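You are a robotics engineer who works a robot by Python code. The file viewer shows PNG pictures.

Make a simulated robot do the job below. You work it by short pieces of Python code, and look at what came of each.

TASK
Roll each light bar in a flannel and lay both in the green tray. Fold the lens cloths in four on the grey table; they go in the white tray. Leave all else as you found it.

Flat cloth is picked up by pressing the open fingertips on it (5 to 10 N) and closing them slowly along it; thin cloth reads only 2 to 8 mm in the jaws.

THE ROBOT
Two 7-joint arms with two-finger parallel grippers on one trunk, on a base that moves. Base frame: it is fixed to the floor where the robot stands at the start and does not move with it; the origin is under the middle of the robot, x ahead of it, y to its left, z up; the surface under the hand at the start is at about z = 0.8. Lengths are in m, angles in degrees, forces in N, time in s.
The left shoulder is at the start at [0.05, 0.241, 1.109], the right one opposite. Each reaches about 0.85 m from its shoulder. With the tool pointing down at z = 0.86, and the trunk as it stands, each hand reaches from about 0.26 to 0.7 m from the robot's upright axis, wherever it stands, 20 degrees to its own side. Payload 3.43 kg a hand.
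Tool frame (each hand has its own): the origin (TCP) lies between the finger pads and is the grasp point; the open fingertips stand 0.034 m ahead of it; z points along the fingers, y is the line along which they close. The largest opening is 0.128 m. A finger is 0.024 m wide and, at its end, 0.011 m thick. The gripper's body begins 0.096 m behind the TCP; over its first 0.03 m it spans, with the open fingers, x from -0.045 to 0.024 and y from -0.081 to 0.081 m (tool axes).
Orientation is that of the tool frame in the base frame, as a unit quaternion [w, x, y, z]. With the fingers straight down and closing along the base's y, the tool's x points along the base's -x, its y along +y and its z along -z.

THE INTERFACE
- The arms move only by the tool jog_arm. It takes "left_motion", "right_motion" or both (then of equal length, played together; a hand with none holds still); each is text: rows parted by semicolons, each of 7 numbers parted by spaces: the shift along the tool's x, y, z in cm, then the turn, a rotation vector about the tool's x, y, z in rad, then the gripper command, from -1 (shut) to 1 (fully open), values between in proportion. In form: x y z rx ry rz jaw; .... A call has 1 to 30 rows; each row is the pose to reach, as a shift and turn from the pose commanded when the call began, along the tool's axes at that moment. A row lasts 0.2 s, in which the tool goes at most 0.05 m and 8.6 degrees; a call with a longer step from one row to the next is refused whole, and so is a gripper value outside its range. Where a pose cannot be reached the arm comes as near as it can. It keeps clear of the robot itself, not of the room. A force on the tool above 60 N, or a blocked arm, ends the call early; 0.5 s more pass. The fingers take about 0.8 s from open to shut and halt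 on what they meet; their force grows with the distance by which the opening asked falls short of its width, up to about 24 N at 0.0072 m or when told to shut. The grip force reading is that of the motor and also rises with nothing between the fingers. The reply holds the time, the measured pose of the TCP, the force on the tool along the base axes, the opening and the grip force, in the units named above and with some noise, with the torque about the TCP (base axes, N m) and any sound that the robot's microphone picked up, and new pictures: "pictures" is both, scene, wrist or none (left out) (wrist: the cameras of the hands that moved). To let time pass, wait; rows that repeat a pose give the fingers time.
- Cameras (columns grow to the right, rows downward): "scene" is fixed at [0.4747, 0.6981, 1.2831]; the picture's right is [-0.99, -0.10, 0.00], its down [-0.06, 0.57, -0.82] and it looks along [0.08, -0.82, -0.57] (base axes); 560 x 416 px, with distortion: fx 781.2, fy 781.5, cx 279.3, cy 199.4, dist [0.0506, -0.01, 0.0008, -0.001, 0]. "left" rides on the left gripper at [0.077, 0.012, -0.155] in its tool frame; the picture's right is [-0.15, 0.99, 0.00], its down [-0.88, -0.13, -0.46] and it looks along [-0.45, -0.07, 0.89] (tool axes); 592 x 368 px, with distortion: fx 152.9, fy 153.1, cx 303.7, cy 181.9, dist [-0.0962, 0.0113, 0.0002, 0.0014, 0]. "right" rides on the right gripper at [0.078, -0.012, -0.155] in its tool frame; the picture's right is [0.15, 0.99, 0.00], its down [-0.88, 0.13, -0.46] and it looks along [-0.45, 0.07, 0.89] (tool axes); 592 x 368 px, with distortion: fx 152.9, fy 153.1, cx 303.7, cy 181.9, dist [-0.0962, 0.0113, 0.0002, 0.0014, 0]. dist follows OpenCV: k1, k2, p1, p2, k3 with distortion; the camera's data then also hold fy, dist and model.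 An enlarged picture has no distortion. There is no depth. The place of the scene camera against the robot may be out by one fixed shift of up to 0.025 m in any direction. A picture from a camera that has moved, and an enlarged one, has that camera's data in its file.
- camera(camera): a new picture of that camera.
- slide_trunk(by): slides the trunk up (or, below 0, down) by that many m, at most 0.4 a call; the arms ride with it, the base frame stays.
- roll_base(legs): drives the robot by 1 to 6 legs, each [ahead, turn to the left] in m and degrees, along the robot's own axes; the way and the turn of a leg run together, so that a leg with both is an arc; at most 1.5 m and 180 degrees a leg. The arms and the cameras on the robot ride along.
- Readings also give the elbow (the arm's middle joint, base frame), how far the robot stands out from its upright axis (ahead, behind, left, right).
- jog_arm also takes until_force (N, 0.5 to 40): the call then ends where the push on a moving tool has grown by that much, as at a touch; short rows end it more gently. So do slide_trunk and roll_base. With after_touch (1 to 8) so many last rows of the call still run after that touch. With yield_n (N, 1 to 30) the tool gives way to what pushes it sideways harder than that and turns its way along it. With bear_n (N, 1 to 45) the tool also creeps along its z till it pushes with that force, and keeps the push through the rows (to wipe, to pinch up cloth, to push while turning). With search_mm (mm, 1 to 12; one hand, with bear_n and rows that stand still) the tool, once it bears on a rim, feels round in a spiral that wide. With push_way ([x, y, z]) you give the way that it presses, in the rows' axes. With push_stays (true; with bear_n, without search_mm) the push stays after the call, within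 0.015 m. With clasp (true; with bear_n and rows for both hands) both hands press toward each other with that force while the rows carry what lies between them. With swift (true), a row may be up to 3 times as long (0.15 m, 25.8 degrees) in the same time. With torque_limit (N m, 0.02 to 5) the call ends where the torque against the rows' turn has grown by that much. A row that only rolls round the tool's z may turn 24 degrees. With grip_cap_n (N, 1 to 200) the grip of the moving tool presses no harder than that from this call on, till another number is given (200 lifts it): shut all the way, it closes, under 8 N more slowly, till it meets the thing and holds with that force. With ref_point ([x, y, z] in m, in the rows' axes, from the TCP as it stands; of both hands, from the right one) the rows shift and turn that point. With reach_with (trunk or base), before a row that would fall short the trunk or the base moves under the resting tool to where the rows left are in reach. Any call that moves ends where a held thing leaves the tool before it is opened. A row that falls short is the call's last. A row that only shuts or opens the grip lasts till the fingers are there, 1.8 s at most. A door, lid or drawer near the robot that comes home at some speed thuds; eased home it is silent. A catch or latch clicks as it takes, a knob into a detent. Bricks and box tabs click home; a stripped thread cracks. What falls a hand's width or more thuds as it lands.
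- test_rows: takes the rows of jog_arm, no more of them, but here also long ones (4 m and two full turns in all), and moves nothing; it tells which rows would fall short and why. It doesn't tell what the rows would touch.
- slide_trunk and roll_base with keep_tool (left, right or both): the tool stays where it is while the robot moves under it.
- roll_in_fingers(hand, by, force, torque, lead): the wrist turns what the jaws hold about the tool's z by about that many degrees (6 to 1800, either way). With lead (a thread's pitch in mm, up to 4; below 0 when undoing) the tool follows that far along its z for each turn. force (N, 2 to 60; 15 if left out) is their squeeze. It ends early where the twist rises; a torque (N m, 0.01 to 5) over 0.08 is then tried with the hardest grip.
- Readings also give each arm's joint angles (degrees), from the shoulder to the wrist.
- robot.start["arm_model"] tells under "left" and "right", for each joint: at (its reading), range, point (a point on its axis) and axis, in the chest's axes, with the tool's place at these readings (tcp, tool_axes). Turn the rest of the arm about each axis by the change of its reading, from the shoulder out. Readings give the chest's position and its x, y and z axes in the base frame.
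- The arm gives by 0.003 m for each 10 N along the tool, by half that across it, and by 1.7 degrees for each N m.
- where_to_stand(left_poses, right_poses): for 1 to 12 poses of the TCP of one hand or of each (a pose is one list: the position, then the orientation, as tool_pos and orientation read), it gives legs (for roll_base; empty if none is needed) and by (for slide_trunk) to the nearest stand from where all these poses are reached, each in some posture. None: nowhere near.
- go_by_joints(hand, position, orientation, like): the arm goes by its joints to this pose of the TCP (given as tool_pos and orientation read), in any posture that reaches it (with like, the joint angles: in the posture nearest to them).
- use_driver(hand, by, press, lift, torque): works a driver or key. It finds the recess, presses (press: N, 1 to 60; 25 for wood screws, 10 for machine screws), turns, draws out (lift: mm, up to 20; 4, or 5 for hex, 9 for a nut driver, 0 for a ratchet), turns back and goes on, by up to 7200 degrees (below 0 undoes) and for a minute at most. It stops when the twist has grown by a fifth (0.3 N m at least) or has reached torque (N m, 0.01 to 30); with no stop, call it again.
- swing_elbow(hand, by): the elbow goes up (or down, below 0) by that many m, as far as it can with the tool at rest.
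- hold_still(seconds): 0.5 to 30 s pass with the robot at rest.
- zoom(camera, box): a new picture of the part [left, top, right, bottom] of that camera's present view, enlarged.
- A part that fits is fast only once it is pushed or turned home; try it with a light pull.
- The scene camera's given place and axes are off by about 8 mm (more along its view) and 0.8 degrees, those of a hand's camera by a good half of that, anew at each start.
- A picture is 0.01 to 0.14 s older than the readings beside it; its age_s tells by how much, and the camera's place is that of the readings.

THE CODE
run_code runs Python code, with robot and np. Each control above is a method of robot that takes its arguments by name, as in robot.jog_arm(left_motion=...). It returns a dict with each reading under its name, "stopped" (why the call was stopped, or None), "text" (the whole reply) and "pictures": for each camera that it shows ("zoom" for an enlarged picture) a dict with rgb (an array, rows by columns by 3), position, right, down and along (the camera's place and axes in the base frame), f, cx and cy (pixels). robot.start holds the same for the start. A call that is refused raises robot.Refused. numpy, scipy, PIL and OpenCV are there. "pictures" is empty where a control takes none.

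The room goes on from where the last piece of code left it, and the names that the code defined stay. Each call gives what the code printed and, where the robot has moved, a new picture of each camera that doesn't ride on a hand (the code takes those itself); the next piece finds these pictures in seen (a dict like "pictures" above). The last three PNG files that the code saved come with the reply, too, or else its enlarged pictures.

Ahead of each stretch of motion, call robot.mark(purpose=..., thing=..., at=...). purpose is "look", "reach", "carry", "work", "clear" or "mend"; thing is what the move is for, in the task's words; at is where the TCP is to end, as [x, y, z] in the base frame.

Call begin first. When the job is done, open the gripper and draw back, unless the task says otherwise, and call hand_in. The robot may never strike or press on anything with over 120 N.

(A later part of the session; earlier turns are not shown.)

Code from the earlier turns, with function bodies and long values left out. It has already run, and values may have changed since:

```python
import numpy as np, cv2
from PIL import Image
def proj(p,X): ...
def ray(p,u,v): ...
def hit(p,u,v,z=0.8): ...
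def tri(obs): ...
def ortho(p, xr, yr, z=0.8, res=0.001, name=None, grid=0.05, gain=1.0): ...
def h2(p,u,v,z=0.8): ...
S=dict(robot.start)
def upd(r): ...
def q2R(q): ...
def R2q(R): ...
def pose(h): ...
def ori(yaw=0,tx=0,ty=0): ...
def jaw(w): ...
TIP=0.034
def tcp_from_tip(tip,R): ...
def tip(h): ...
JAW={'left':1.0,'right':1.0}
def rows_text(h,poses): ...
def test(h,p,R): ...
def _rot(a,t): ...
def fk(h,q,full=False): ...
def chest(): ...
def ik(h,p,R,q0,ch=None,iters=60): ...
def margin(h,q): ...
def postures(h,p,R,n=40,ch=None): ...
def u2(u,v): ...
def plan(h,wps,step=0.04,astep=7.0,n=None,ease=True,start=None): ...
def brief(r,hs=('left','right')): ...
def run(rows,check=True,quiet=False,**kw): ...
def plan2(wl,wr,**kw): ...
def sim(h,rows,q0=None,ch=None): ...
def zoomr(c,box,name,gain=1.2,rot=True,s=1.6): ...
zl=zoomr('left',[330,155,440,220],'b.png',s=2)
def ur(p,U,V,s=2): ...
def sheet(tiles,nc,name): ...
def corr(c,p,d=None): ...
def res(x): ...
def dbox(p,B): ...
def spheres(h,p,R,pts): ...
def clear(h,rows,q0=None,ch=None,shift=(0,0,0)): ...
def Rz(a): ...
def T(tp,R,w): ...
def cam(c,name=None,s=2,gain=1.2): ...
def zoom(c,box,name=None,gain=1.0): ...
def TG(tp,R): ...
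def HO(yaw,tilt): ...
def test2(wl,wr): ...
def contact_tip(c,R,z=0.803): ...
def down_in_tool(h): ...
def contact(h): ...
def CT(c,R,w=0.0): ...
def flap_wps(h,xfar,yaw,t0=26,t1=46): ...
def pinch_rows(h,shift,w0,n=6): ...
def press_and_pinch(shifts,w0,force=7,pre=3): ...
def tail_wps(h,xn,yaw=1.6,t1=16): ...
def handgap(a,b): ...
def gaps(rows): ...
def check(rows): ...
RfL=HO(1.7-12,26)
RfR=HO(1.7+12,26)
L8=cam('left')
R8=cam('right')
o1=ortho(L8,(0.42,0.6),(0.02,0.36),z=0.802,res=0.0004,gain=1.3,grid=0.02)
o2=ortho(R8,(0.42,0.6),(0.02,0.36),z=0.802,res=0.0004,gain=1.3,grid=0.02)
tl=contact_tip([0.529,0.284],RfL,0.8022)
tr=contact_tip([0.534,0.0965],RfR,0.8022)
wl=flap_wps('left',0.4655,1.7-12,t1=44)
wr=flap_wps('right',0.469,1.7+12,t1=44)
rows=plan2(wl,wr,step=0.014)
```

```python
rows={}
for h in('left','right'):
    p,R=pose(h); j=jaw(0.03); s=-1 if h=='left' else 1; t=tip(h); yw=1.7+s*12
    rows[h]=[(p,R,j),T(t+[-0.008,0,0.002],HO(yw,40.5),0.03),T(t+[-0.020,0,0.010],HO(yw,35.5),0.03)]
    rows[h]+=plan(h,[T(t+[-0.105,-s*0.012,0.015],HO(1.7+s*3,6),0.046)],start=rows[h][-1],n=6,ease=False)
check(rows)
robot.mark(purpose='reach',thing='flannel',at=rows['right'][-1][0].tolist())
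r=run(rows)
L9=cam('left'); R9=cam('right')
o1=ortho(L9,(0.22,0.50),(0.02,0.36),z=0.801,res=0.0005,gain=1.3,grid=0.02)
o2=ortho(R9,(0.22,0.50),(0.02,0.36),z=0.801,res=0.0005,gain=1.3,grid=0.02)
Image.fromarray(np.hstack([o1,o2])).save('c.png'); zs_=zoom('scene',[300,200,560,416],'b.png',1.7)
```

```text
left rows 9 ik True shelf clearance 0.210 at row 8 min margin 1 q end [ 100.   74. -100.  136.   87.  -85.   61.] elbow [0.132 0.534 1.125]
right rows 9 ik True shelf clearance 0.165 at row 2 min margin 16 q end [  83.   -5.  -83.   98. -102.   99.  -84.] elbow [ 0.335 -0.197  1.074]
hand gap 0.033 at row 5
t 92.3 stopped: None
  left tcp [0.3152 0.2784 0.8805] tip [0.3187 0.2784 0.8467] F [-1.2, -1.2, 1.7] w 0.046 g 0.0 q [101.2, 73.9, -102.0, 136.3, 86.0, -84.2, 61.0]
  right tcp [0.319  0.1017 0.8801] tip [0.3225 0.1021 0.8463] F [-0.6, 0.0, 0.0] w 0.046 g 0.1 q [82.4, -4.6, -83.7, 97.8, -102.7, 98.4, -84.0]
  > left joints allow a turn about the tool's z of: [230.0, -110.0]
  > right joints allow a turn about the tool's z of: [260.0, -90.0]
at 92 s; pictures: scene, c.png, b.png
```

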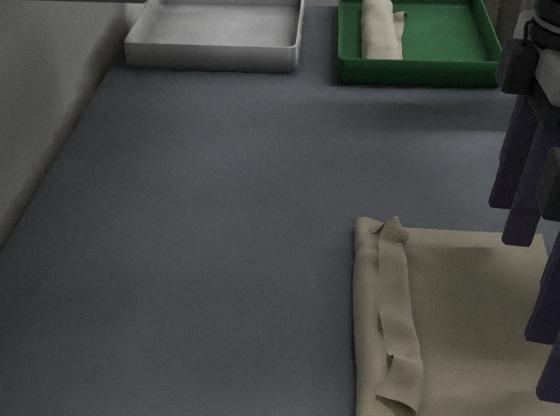

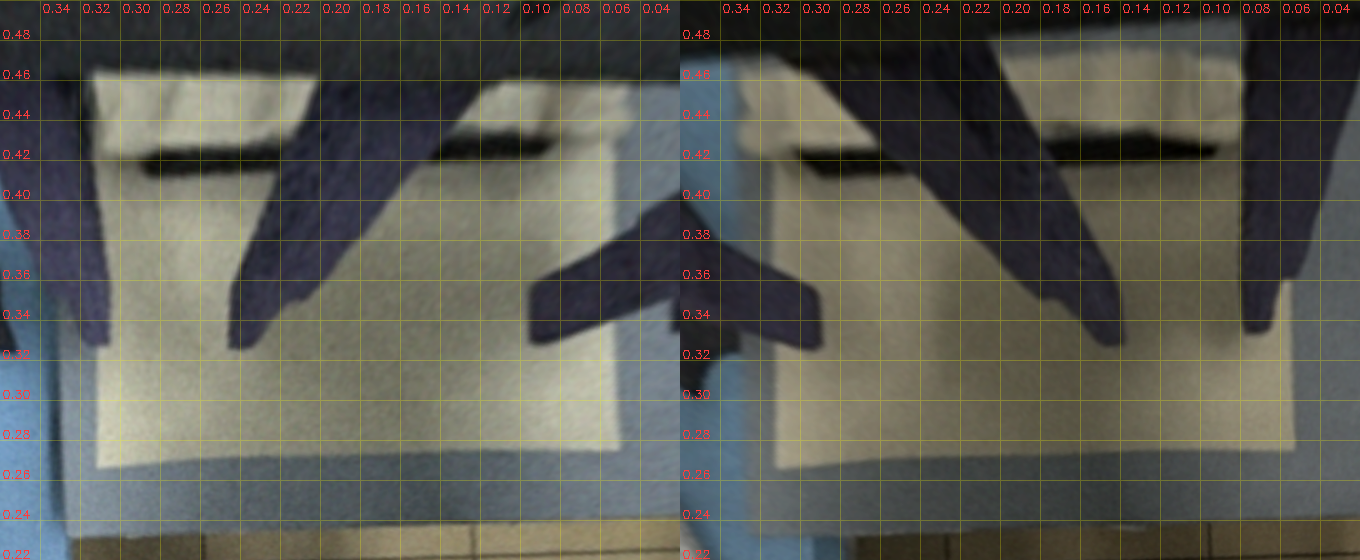

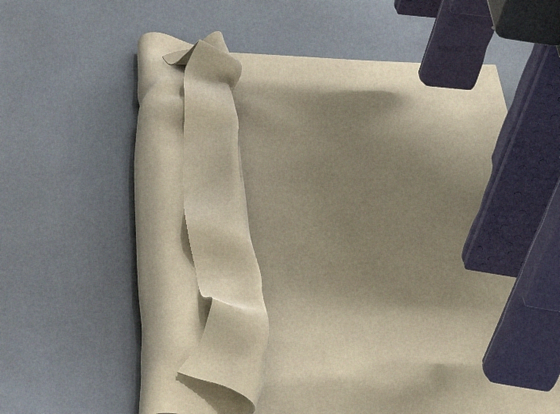

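```python
Rv=HO(1.7,0)
wl=[T([0.283,0.277,0.822],Rv,0.046),T([0.278,0.277,0.8025],Rv,0.046)]; wr=[T([0.29,0.089,0.822],Rv,0.046),T([0.285,0.088,0.8025],Rv,0.046)]
rows=plan2(wl,wr,step=0.018,astep=5); check(rows)
robot.mark(purpose='reach',thing='flannel',at=wr[-1][0].tolist())
r=run(rows,quiet=True)
robot.mark(purpose='work',thing='flannel',at=wr[-1][0].tolist())
r=press_and_pinch({'left':[0,-0.012,0],'right':[0,0.012,0]},0.046,pre=3)
zl_=zoom('left',[230,110,390,230],'a.png',1.2); zr_=zoom('right',[230,110,390,230],'b.png',1.2)
```

```text
left rows 5 ik True shelf clearance 0.215 at row 0 min margin 6 q end [  96.   75. -107.  138.   83.  -82.   66.] elbow [0.131 0.535 1.119]
right rows 5 ik True shelf clearance 0.171 at row 0 min margin 16 q end [  76.   -2.  -87.  101. -103.   96.  -79.] elbow [ 0.33  -0.208  1.044]
hand gap 0.040 at row 0
t 96.2 stopped: None
  left tcp [0.2786 0.266  0.8351] tip [0.2787 0.2659 0.8011] F [0.6, 3.0, 7.6] w 0.008 g 13.9 q [93.9, 72.5, -105.1, 138.5, 82.1, -81.3, 68.2]
  right tcp [0.2847 0.0984 0.8352] tip [0.2848 0.0983 0.8012] F [0.1, -2.8, 6.9] w 0.008 g 14.2 q [76.8, -4.4, -87.2, 98.8, -102.6, 95.8, -79.5]
  > left joints allow a turn about the tool's z of: [240.0, -100.0]
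  > right joints allow a turn about the tool's z of: [260.0, -90.0]
at 96 s; pictures: scene, a.png, b.png
```

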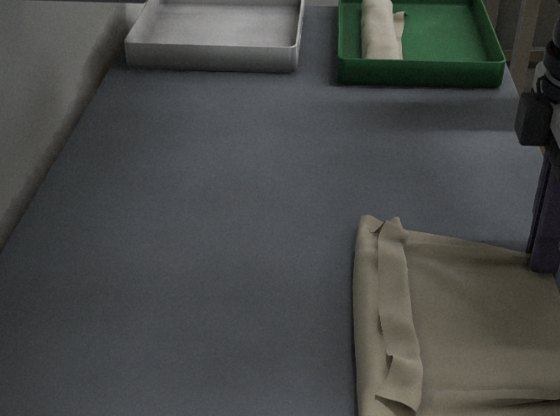

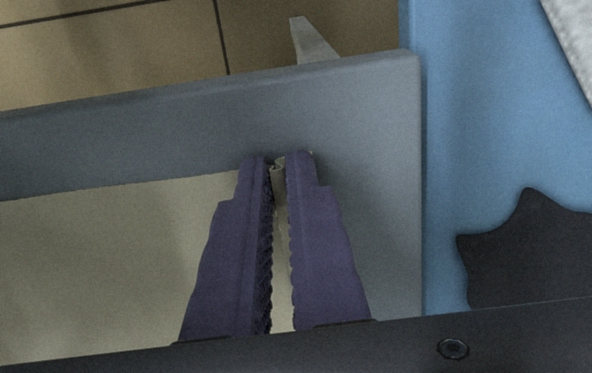

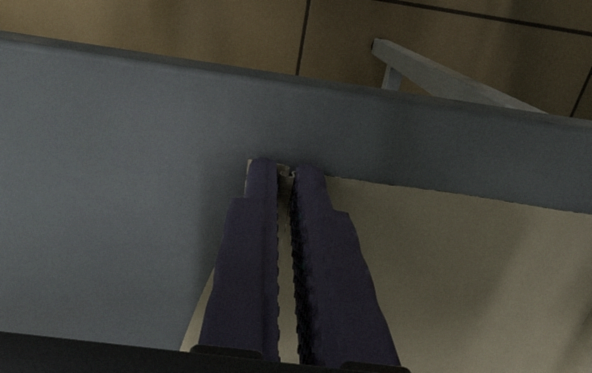

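```python
def tail_wps(h,xn,yaw=1.7,t1=14):
    t=tip(h); y=t[1]; L=xn-t[0]; k=L/0.144; e=L-0.064
    pts=[(xn-0.130*k,0.803+0.035*k),(xn-0.085*k,0.803+0.088*k),(xn-0.012,0.803+0.113*k),(xn+0.55*e,0.803+0.092*k),(xn+0.9*e,0.85),(xn+e,0.82)]
    return [T([x,y,z],HO(yaw,t1*min(1,(i+1)/5)),0) for i,(x,z) in enumerate(pts)]
wl=tail_wps('left',0.413); wr=tail_wps('right',0.420)
rows=plan2(wl,wr,step=0.02); check(rows)
robot.mark(purpose='work',thing='flannel round the light bar',at=wr[-1][0].tolist())
r=run(rows)
zl_=zoom('left',[150,60,420,230],'a.png',1.2); zr_=zoom('right',[200,60,470,230],'b.png',1.2)
ch=(np.array(S['chest position']),np.eye(3))
for ln in (10,15,20,25): print(ln,ik('right',*T([0.445,0.185,0.81],ori(-90,0,ln),0)[:2],[85,0,-90,60,-90,85,-20]))
```

```text
left rows 19 ik True shelf clearance 0.087 at row 17 min margin 5 q end [  94.   56. -101.  108.   78.  -74.   56.] elbow [0.22  0.486 1.125]
right rows 19 ik True shelf clearance 0.080 at row 17 min margin 13 q end [  83.   -6.  -87.   70. -111.   87. -106.] elbow [ 0.333 -0.19   1.079]
hand gap 0.030 at row 3
t 100.5 stopped: None
  left tcp [0.4742 0.2646 0.8496] tip [0.4823 0.265  0.8166] F [-1.3, -0.3, 1.1] w 0.008 g 13.4 q [94.5, 55.5, -101.5, 108.2, 78.2, -74.0, 56.7]
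  right tcp [0.4838 0.0984 0.8491] tip [0.4919 0.0986 0.8161] F [-0.2, -0.1, 2.3] w 0.0079 g 13.8 q [85.4, -6.0, -90.1, 69.8, -107.8, 85.2, -104.8]
  > left joints allow a turn about the tool's z of: [230.0, -110.0]
  > right joints allow a turn about the tool's z of: [290.0, -60.0]
10 (array([ 84.636 , -16.1841, -89.089 ,  53.1592, -91.9889,  79.4843, -20.9968]), True)
15 (array([ 83.1805, -11.1031, -87.987 ,  59.8716, -92.4242,  75.3557, -19.7696]), True)
20 (array([ 81.4492,  -6.5295, -86.9672,  65.4338, -92.8757,  71.1345, -19.3376]), True)
25 (array([ 79.4018,  -2.3692, -85.901 ,  70.0702, -93.3272,  66.899 , -19.6218]), True)
at 100 s; pictures: scene, a.png, b.png
```

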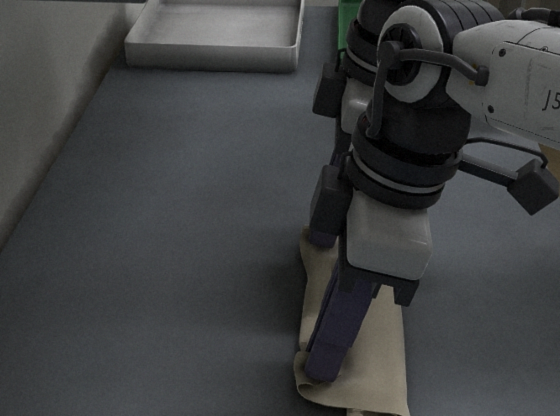

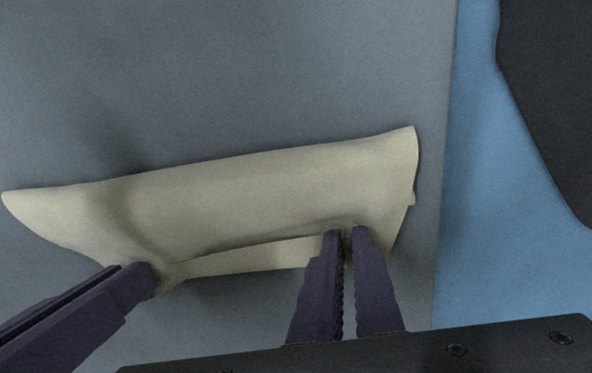

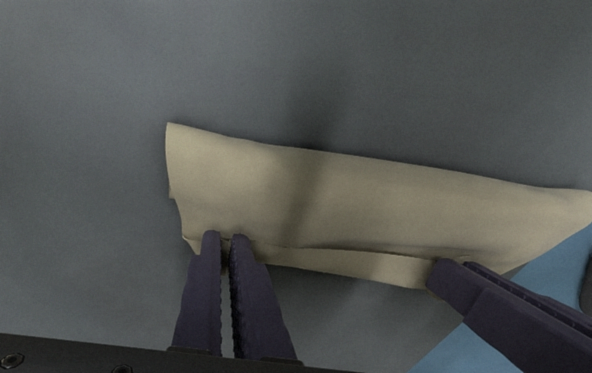

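```python
rows={}
for h in('left','right'):
    p,R=pose(h); j=jaw(0.032)
    rows[h]=[(p,R,j),(p+[0.008,0,0.002],R,j),(p+[0.016,0,0.012],R,j)]
st={h:rows[h][-1] for h in rows}
wl=[T([0.49,0.30,0.87],HO(0,18),0.04),T([0.45,0.39,0.96],HO(-5,26),0.05),T([0.43,0.39,1.06],HO(-10,32),0.05)]
wr=[T([0.495,0.105,0.86],HO(-6,13),0.05),T([0.448,0.175,0.868],ori(-88,0,14),0.07)]
N=15
rows['left']+=plan('left',wl,start=st['left'],n=N); rows['right']+=plan('right',wr,start=st['right'],n=N)
check(rows)
robot.mark(purpose='reach',thing='rolled light bar',at=wr[-1][0].tolist())
r=run(rows)
R10=cam('right','a.png'); L10=cam('left')
o1=ortho(R10,(0.36,0.56),(0.0,0.36),z=0.815,res=0.0005,gain=1.3,grid=0.02)
o2=ortho(L10,(0.36,0.56),(0.0,0.36),z=0.815,res=0.0005,gain=1.3,grid=0.02)
Image.fromarray(np.vstack([o1,o2])).save('c.png')
```

```text
left rows 18 ik True shelf clearance 0.070 at row 2 min margin 25 q end [119.  85. -84. 116.  96. -90.  22.] elbow [0.068 0.548 1.134]
right rows 18 ik True shelf clearance 0.053 at row 16 min margin 9 q end [  83.  -11.  -74.   61. -100.   88.  -22.] elbow [ 0.328 -0.161  1.077]
hand gap 0.028 at row 0
t 105.1 stopped: None
  left tcp [0.4127 0.3945 1.0885] tip [0.4305 0.3912 1.0597] F [-1.4, -0.6, 0.7] w 0.0509 g 0.0 q [113.0, 85.6, -78.4, 115.4, 95.5, -90.2, 21.4]
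  right tcp [0.4475 0.1668 0.9016] tip [0.4474 0.175  0.8686] F [0.4, -0.4, 0.5] w 0.0709 g 0.0 q [82.2, -11.5, -74.2, 60.8, -100.4, 88.1, -22.0]
  > left joints allow a turn about the tool's z of: [190.0, -150.0]
  > right joints allow a turn about the tool's z of: [190.0, -150.0]
at 105 s; pictures: scene, a.png, c.png
```

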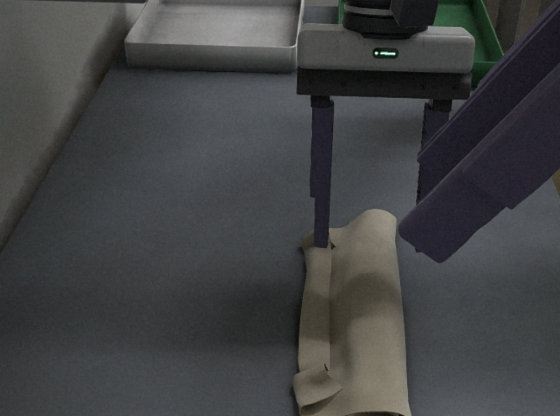

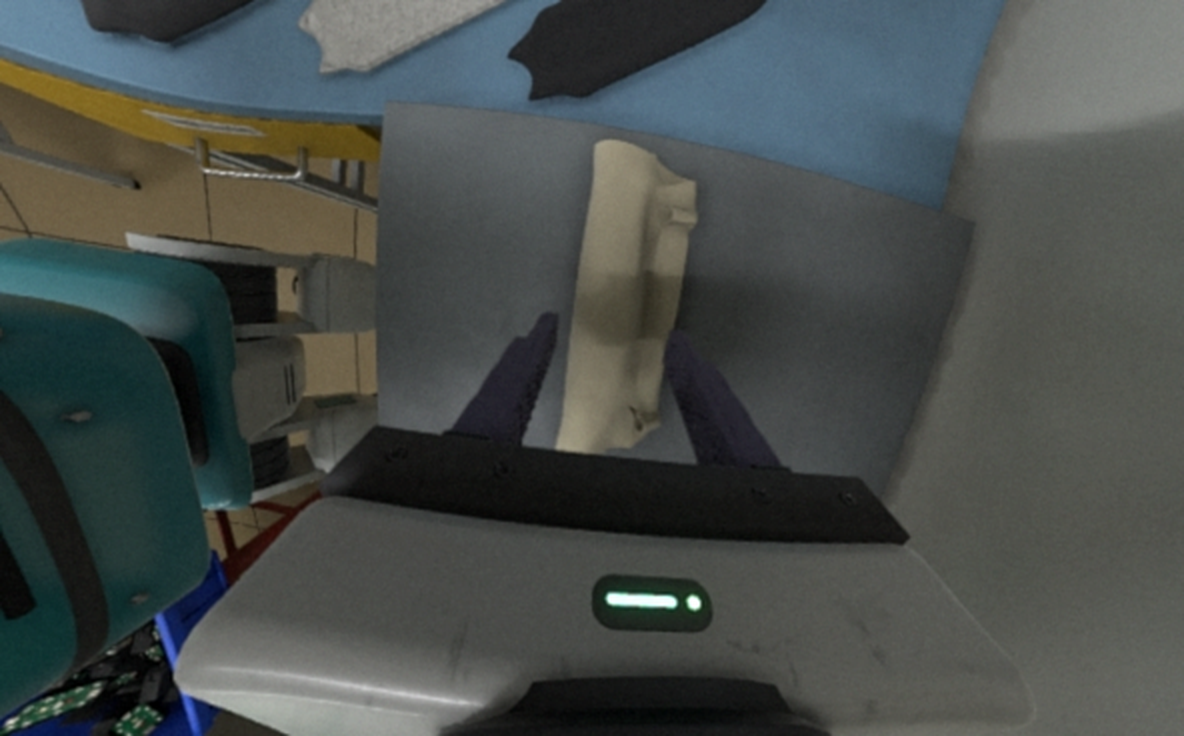

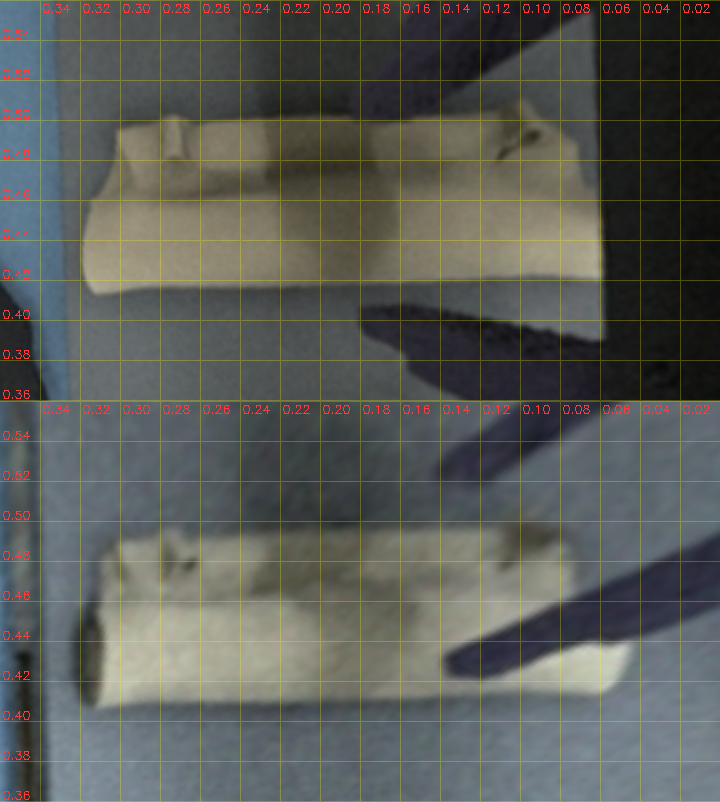

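```python
Rg=Rz(1.7)*ori(-90,0,13)
wr=[T([0.436,0.183,0.84],Rg,0.058),T([0.4345,0.187,0.8075],Rg,0.058)]
rows={'right':plan('right',wr,step=0.015)}; check(rows)
robot.mark(purpose='reach',thing='rolled light bar',at=wr[-1][0].tolist())
r=run(rows,until_force=8)
zr_=zoom('right',[220,70,400,230],'a.png',1.2)
p,R=pose('right')
if not r['stopped']: r=run({'right':[(p+[0.003,0,0],R,-1.0)]+[(p+[0.003,0,0],R,-1.0)]*3},grip_cap_n=18)
zr2=zoom('right',[220,70,400,230],'b.png',1.2); zs_=zoom('scene',[240,200,460,416],'c.png',1.7)
```

```text
right rows 6 ik True shelf clearance 0.057 at row 0 min margin 10 q end [  77.  -13.  -79.   59. -104.   83.  -21.] elbow [ 0.32  -0.15   1.048]
hand gap 0.115 at row 2
t 108.2 stopped: None
  right tcp [0.4347 0.1793 0.8401] tip [0.4346 0.1868 0.8069] F [-1.0, -0.5, 1.6] w 0.0578 g 0.1 q [76.9, -13.5, -79.2, 59.4, -103.7, 83.1, -20.8]
  > right joints allow a turn about the tool's z of: [190.0, -150.0]
t 109.5 stopped: None
  right tcp [0.4378 0.1796 0.8408] tip [0.4376 0.1871 0.8076] F [-1.4, -0.7, -0.6] w 0.0362 g 16.6 q [77.1, -13.8, -79.1, 58.4, -103.5, 83.1, -21.5]
  > right joints allow a turn about the tool's z of: [190.0, -150.0]
at 110 s; pictures: scene, a.png, b.png, c.png
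```

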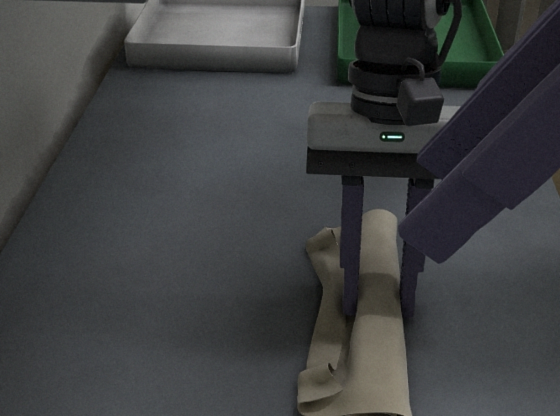

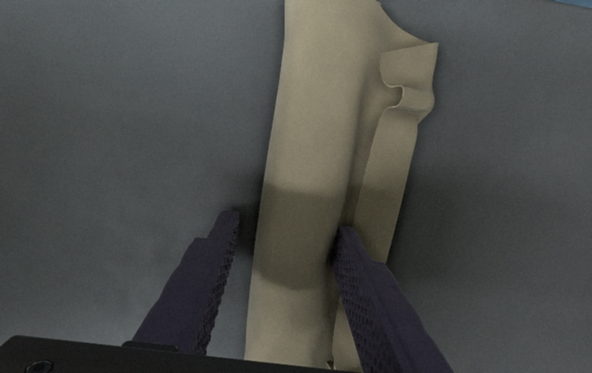

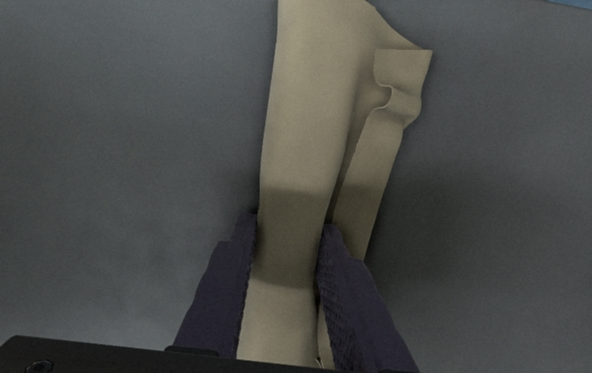

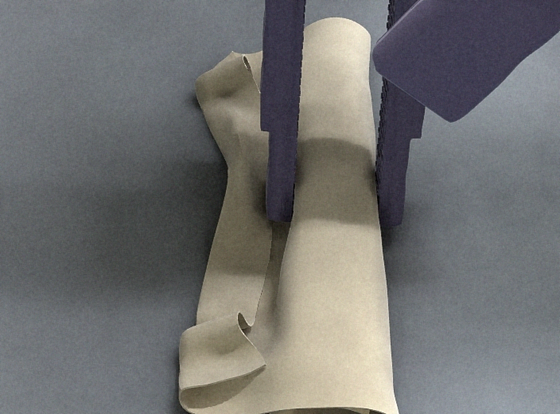

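```python
Rt=Rz(2)*ori(-90,0,13)
wr=[TG([0.432,0.183,0.85],Rg),TG([0.40,0.12,0.90],Rg),TG([0.315,-0.35,0.912],Rt),TG([0.305,-0.408,0.90],Rt)]
wl=[T([0.46,0.36,1.19],HO(-10,38),0.046),T([0.60,0.19,1.26],HO(-10,42),0.046)]
rows=plan2(wl,wr,step=0.033); check(rows)
robot.mark(purpose='carry',thing='rolled light bar',at=wr[-1][0].tolist())
r=run(rows)
R11=cam('right','a.png'); zs_=zoom('scene',[380,0,530,100],'b.png',1.7); LS=cam('left','c.png')
```

```text
left rows 25 ik True shelf clearance 0.182 at row 0 min margin 14 q end [124.  31. -77.  69.  86. -93.  30.] elbow [0.255 0.385 1.271]
right rows 25 ik True shelf clearance 0.067 at row 1 min margin 9 q end [ 62.  96. -55. 115. -72.  92. -71.] elbow [ 0.019 -0.551  1.131]
hand gap 0.116 at row 0
t 115.0 stopped: None
  left tcp [0.5787 0.1934 1.2852] tip [0.6011 0.1896 1.2599] F [-0.9, -0.5, -0.1] w 0.0479 g 0.0 q [125.7, 30.9, -79.3, 68.5, 87.7, -91.4, 29.5]
  right tcp [ 0.3048 -0.4163  0.9297] tip [ 0.3046 -0.4085  0.8966] F [0.0, 0.7, 0.9] w 0.0362 g 16.2 q [60.0, 96.8, -53.4, 114.8, -71.4, 90.5, -71.7]
  > left joints allow a turn about the tool's z of: [200.0, -140.0]
  > right joints allow a turn about the tool's z of: [240.0, -100.0]
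at 115 s; pictures: scene, a.png, b.png, c.png
```

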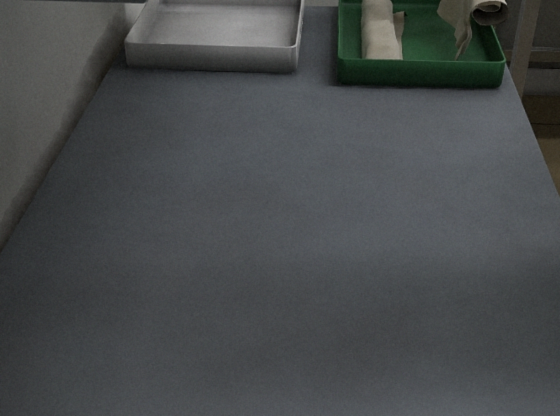

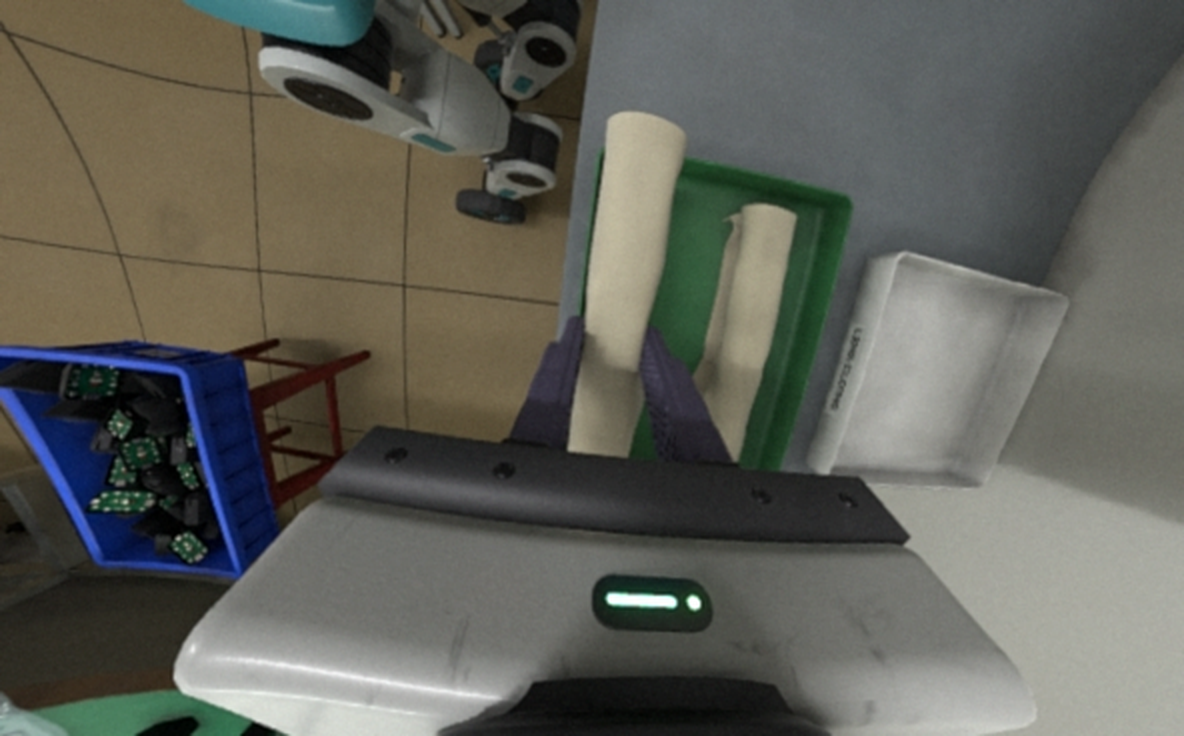

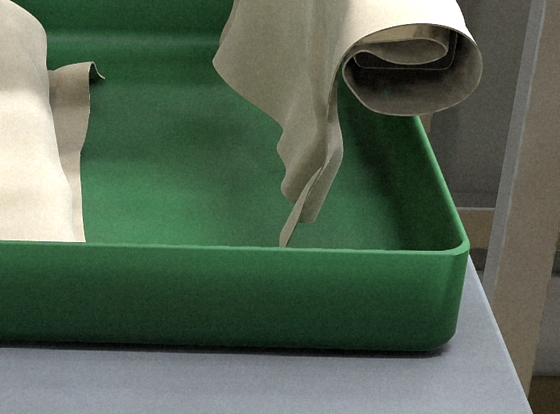

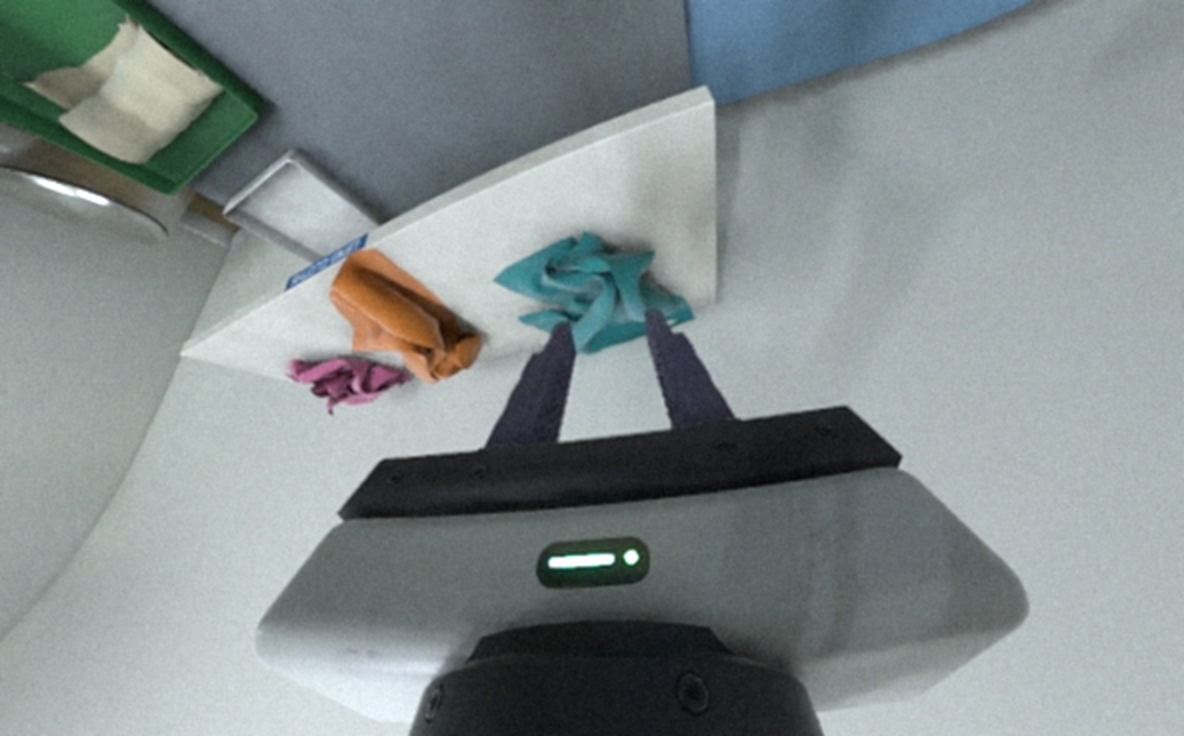

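```python
wr=[TG([0.305,-0.413,0.872],Rt),TG([0.323,-0.412,0.849],Rt),TG([0.352,-0.411,0.828],Rt),TG([0.376,-0.410,0.818],Rt)]
rows={'right':plan('right',wr,step=0.014)}; clear('right',rows['right'])
robot.mark(purpose='carry',thing='rolled light bar',at=tcp_from_tip([0.377,-0.410,0.8135],Rt).tolist())
r=run(rows,quiet=True)
r=run({'right':plan('right',[TG([0.378,-0.410,0.8125],Rt)],step=0.004,ease=False)},until_force=5)
zs_=zoom('scene',[330,0,530,100],'b.png',1.7); zr_=zoom('right',[200,20,420,230],'c.png',1.2)
```

```text
right rows 11 ik True shelf clearance 0.130 at row 10 min margin 26 q end [ 56.  82. -58. 101. -82.  86. -74.] elbow [ 0.087 -0.545  1.087]
t 119.2 stopped: stopped in row 2 (right hand): the force on the tool changed by as much as was asked; the commanded pose now lies on the row's line, as far along as the tool got
  right tcp [ 0.379  -0.418   0.8473] tip [ 0.3786 -0.4106  0.8141] F [-2.0, -0.6, 0.6] w 0.0362 g 16.8 q [55.3, 80.8, -57.4, 100.5, -83.2, 85.9, -74.9]
  > right joints allow a turn about the tool's z of: [240.0, -90.0]
  > stopped in row 2 (right hand): the force on the tool changed by as much as was asked; the commanded pose now lies on the row's line, as far along as the tool got
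at 119 s; pictures: scene, b.png, c.png
```

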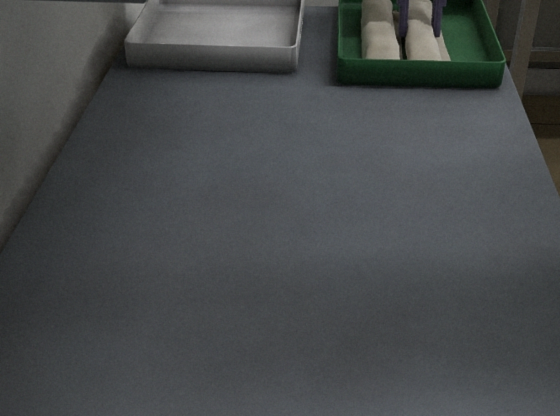

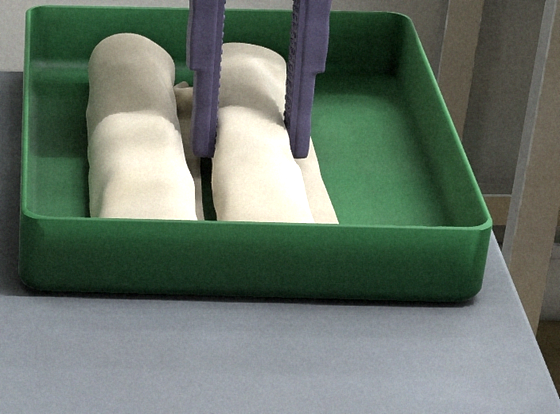

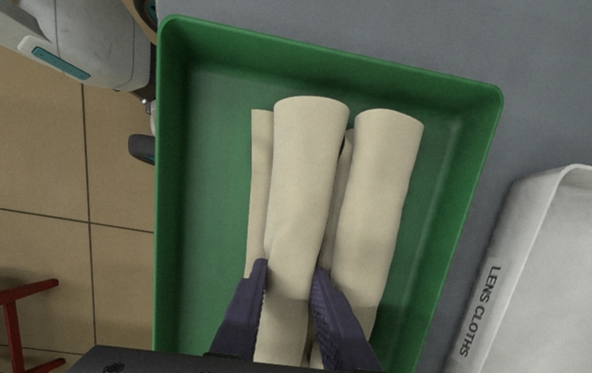

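```python
p,R=pose('right'); j=jaw(0.051)
rr=[(p,R,j),(p+[0,0,0.008],R,j),(p+[0,0,0.03],R,j),(p+[0,0.005,0.06],R,j),(p+[0,0.015,0.085],R,j)]
robot.mark(purpose='clear',thing='rolled light bar',at=rr[-1][0].tolist())
r=run({'right':rr},grip_cap_n=200)
_zoomr=zoomr
def zoomr(c,box,name,gain=1.2,rot=True,s=2): return corr(c,_zoomr(c,box,name,gain,rot,s))
zt=zoomr('left',[240,105,360,185],'a.png',1.5)
zo=zoomr('left',[135,115,250,215],'b.png',1.3)
ortho(zt,(0.56,0.84),(0.02,0.32),z=1.145,res=0.0004,name='c.png',gain=1.5,grid=0.02);
```

```text
t 120.9 stopped: None
  right tcp [ 0.3777 -0.4031  0.9326] tip [ 0.3774 -0.3957  0.8994] F [0.0, 0.2, -1.3] w 0.0514 g 0.0 q [63.8, 79.1, -50.9, 102.4, -79.8, 99.7, -68.6]
  > right joints allow a turn about the tool's z of: [240.0, -100.0]
at 121 s; pictures: scene, a.png, b.png, c.png
```

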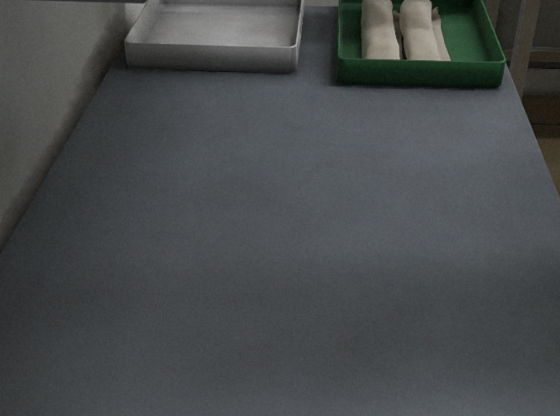

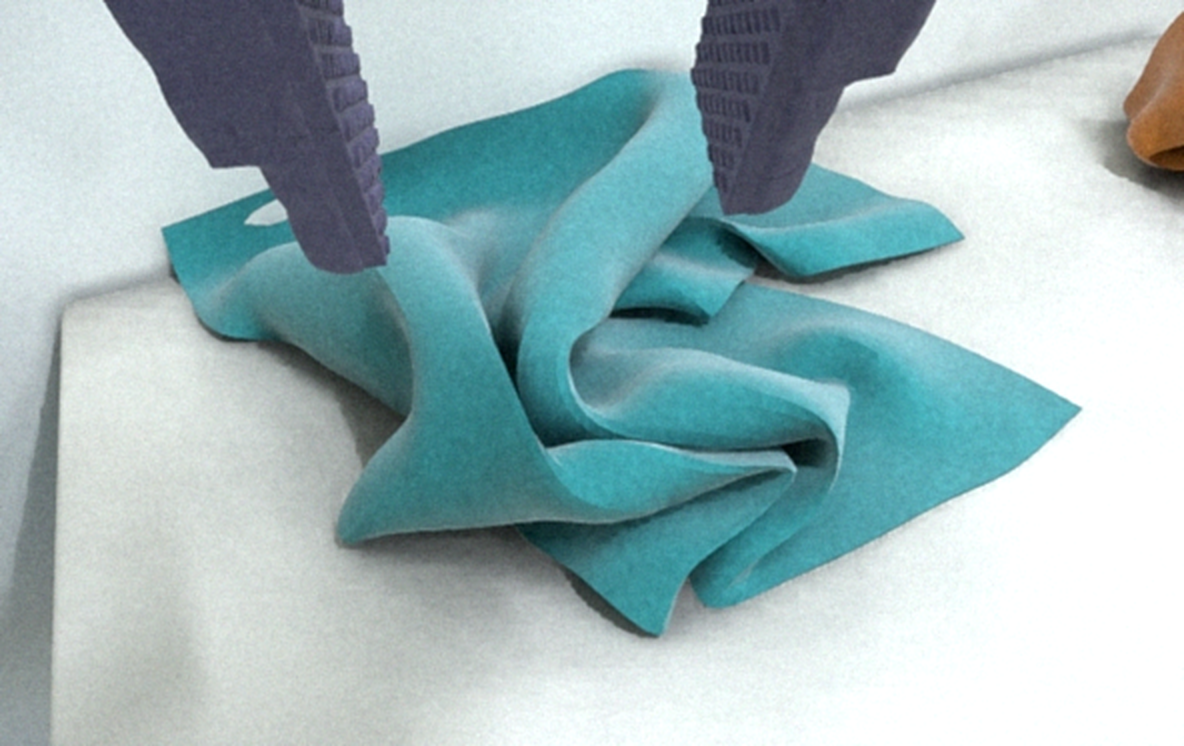

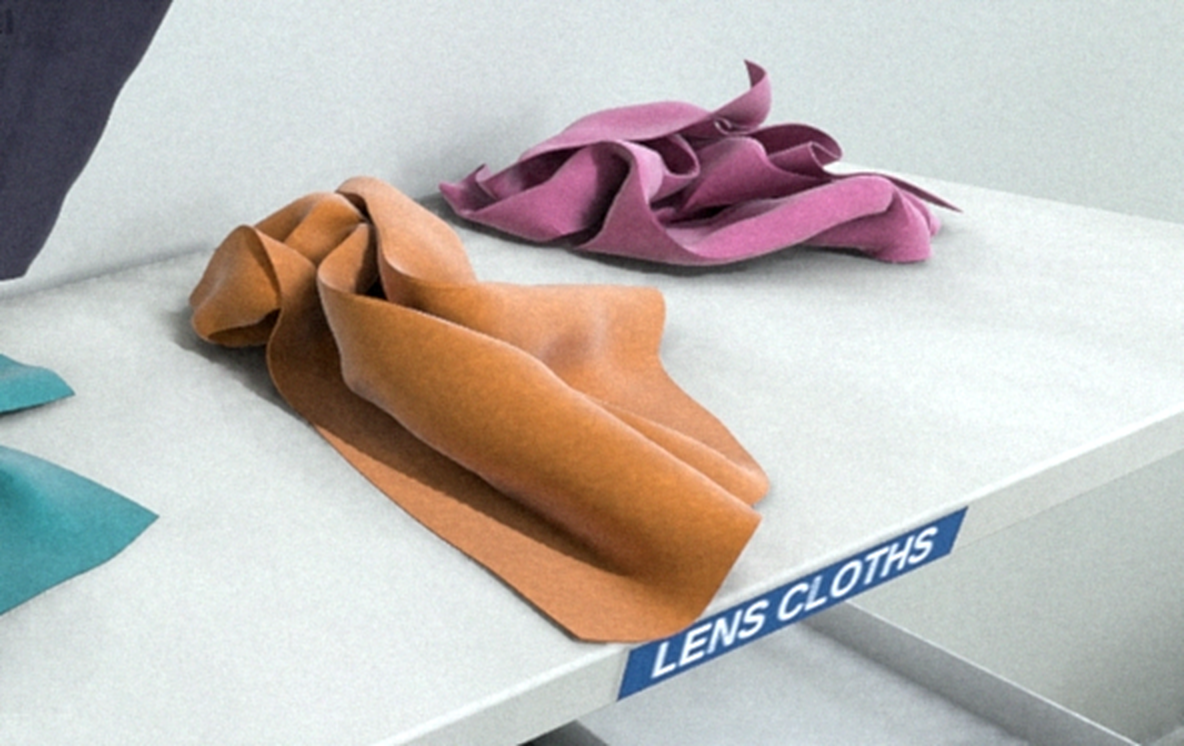

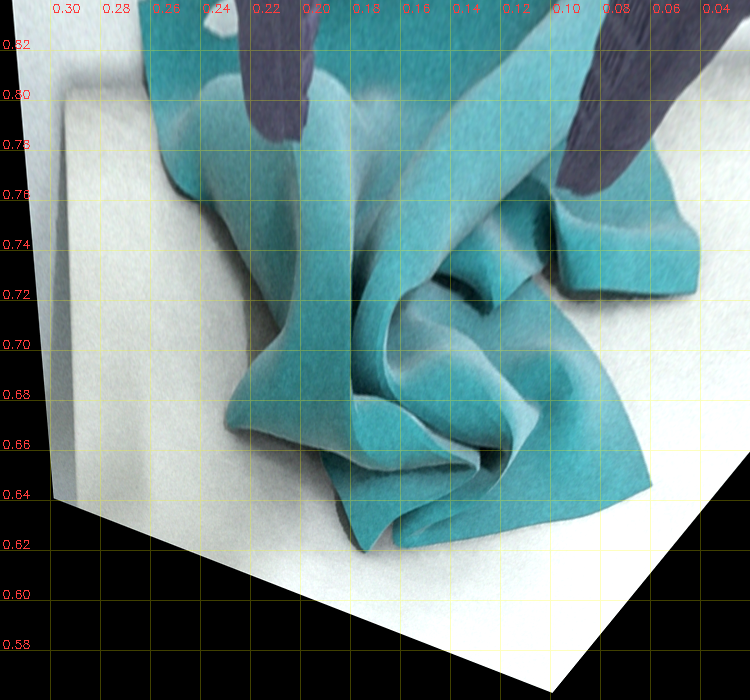

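```python
ZS=1.138
print('A',hit(zt,*ur(zt,1080,408),ZS),'edge',hit(zt,*ur(zt,1000,478),ZS),hit(zt,*ur(zt,720,605),ZS),hit(zt,*ur(zt,900,318),ZS),'D',hit(zt,*ur(zt,660,632),ZS))
print('A tri',tri([(zt,*ur(zt,1080,408)),(corr('left',zl),*ur(zl,343,507))]))
RA=HO(22,46); RD=HO(-25,44)
wr=[T([0.40,-0.30,1.02],Rz(-50)*ori(0,15,10),0.045),T([0.47,-0.10,1.21],HO(5,38),0.035),T([0.615,0.07,1.215],RA,0.032)]
wl=[T([0.595,0.225,1.225],RD,0.032)]
rows=plan2(wl,wr); check(rows)
print(np.round([p+TIP*R.apply([0,0,1]) for p,R,j in rows['right']][-10:],3))
```

```text
A [0.6535 0.0539 1.138 ] edge [0.6396 0.0847 1.138 ] [0.6286 0.1574 1.138 ] [0.7045 0.073  1.138 ] D [0.6265 0.1714 1.138 ]
A tri (array([0.6527, 0.0555, 1.1397]), [array([1.7, 1. ]), array([-2.1,  0. ])])
left rows 25 ik True shelf clearance 0.166 at row 24 min margin 24 q end [119.  44. -75.  76.  94. -85.  12.] elbow [0.236 0.441 1.23 ]
right rows 25 ik True shelf clearance 0.096 at row 3 min margin 0 q end [ 115.    1.  -70.   58. -107.   83. -143.] elbow [ 0.307 -0.229  1.25 ]
hand gap 0.079 at row 24
[[ 0.453 -0.139  1.198]
 [ 0.464 -0.113  1.208]
 [ 0.476 -0.087  1.211]
 [ 0.494 -0.06   1.212]
 [ 0.517 -0.031  1.212]
 [ 0.543 -0.002  1.213]
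 [ 0.568  0.023  1.214]
 [ 0.589  0.044  1.214]
 [ 0.604  0.059  1.215]
 [ 0.615  0.07   1.215]]
at 121 s; pictures: none, as the robot has not moved
```

```python
wr=[T([0.42,-0.30,1.01],Rz(-45)*ori(0,26,6),0.045),T([0.48,-0.10,1.21],HO(8,45),0.035),T([0.615,0.07,1.215],RA,0.032)]
rows=plan2(wl,wr); check(rows)
robot.mark(purpose='reach',thing='teal lens cloth',at=wr[-1][0].tolist())
r=run(rows)
def zoom_at(c,X,hw,name,gain=1.4,rot=True,s=2):
    p=cam(c); uv=proj(p,np.asarray(X,float)); H,W=p['rgb'].shape[:2]; hh=hw*H/W
    box=[int(np.clip(uv[0]-hw,0,W-2*hw)),int(np.clip(uv[1]-hh,0,H-2*hh))]; box+=[int(box[0]+2*hw),int(box[1]+2*hh)]
    return zoomr(c,box,name,gain,rot and c!='scene',s)
za=zoom_at('right',[0.66,0.11,1.15],60,'a.png'); zb=zoom_at('left',[0.66,0.13,1.15],60,'b.png')
```

```text
left rows 26 ik True shelf clearance 0.166 at row 25 min margin 24 q end [119.  44. -75.  76.  94. -85.  12.] elbow [0.236 0.441 1.23 ]
right rows 26 ik True shelf clearance 0.094 at row 4 min margin 0 q end [ 114.    1.  -68.   58. -109.   85. -144.] elbow [ 0.31  -0.226  1.245]
hand gap 0.079 at row 25
t 126.6 stopped: None
  left tcp [0.5735 0.2348 1.2499] tip [0.595  0.2248 1.2255] F [-0.4, -2.5, 2.4] w 0.0329 g 0.0 q [118.5, 43.7, -74.7, 76.4, 94.0, -85.2, 12.7]
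  right tcp [0.5956 0.0586 1.2397] tip [0.6182 0.0677 1.216 ] F [-2.0, 0.0, -1.1] w 0.0322 g 0.1 q [120.2, 2.2, -79.7, 56.8, -97.1, 78.3, -143.2]
  > left joints allow a turn about the tool's z of: [180.0, -160.0]
  > right joints allow a turn about the tool's z of: [320.0, -30.0]
at 127 s; pictures: scene, a.png, b.png
```

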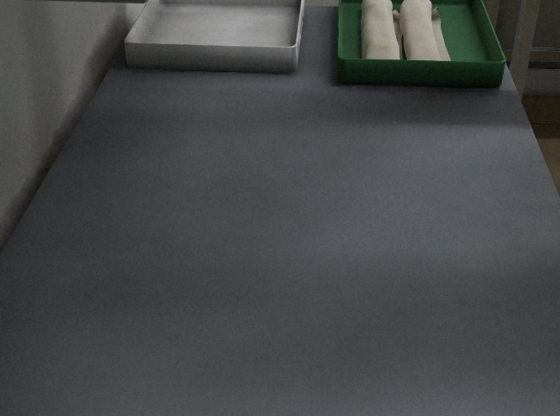

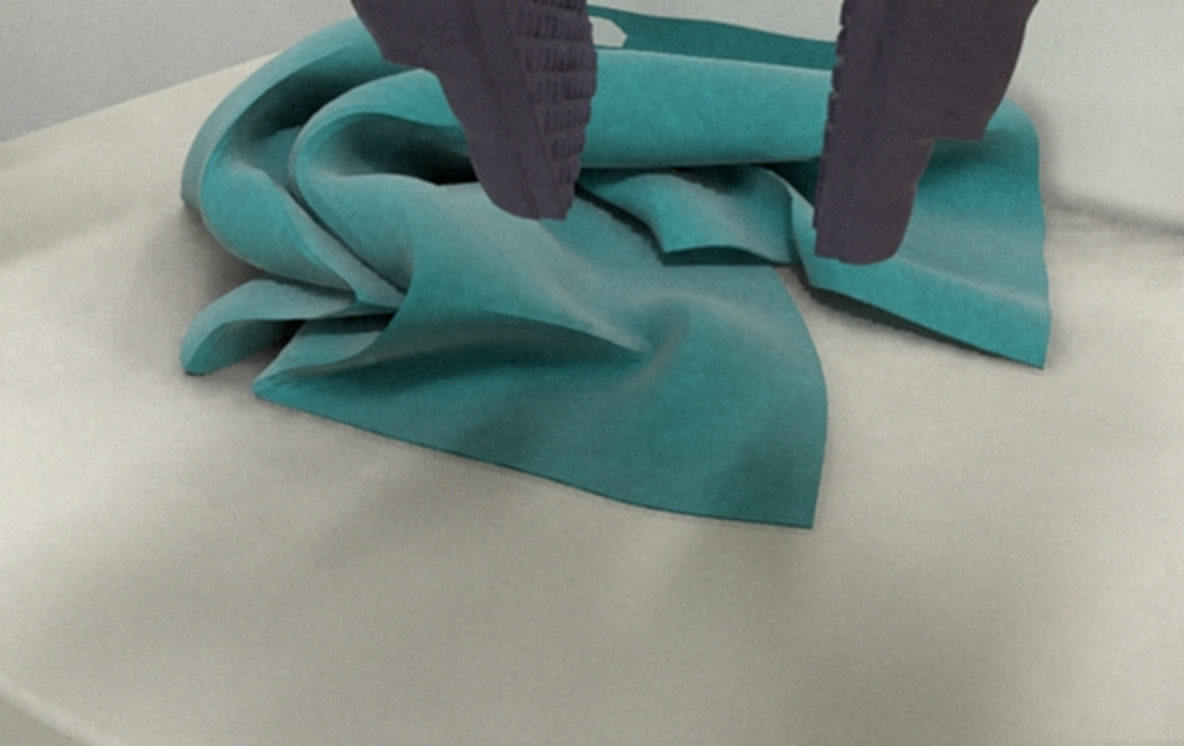

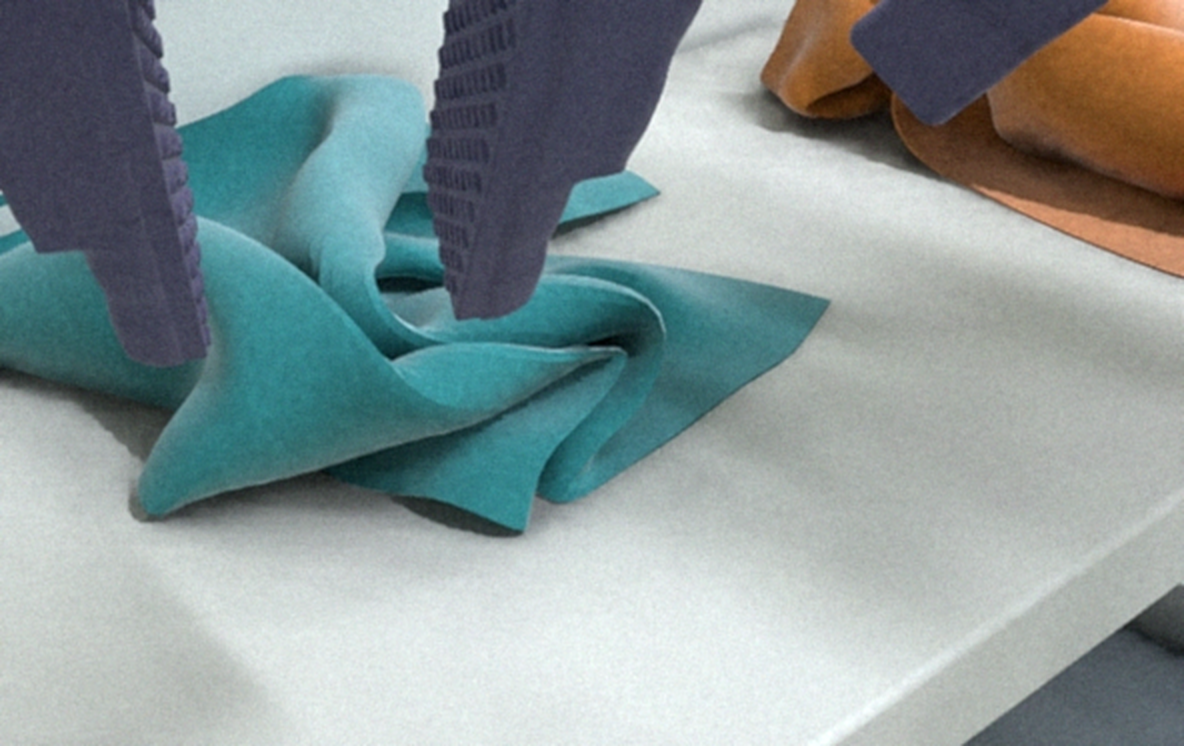

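```python
def TR(*obs,s=2):
    X,e=tri([(p,*ur(p,U,V,s)) for p,U,V in obs]); return np.round(X,4),np.round(np.abs(e).max(),1)
print('A',TR((za,812,527),(zb,830,300),(zt,1080,408)))
print('B',TR((za,1044,368),(zb,660,193),(zt,962,238)))
print('D',TR((za,187,374),(zb,524,533),(zt,660,632)))
print('fold foot',TR((za,254,393),(zb,555,503),(zt,712,605)))
print('fold top',TR((za,412,295),(zb,665,335),(zt,845,430)))
print('inner fold tip',TR((zb,627,352),(zt,795,465)))
o1=ortho(za,(0.6,0.78),(0.02,0.24),z=1.139,res=0.0003,gain=1.5,grid=0.02)
Image.fromarray(o1).save('c.png')
```

```text
A (array([0.6493, 0.0573, 1.1416]), np.float64(1.3))
B (array([0.7284, 0.0395, 1.1412]), np.float64(0.4))
D (array([0.622 , 0.1731, 1.1416]), np.float64(2.5))
fold foot (array([0.6267, 0.1608, 1.1401]), np.float64(2.8))
fold top (array([0.6303, 0.1284, 1.1683]), np.float64(6.8))
inner fold tip (array([0.6325, 0.1374, 1.1638]), np.float64(0.6))
at 127 s; pictures: c.png
```

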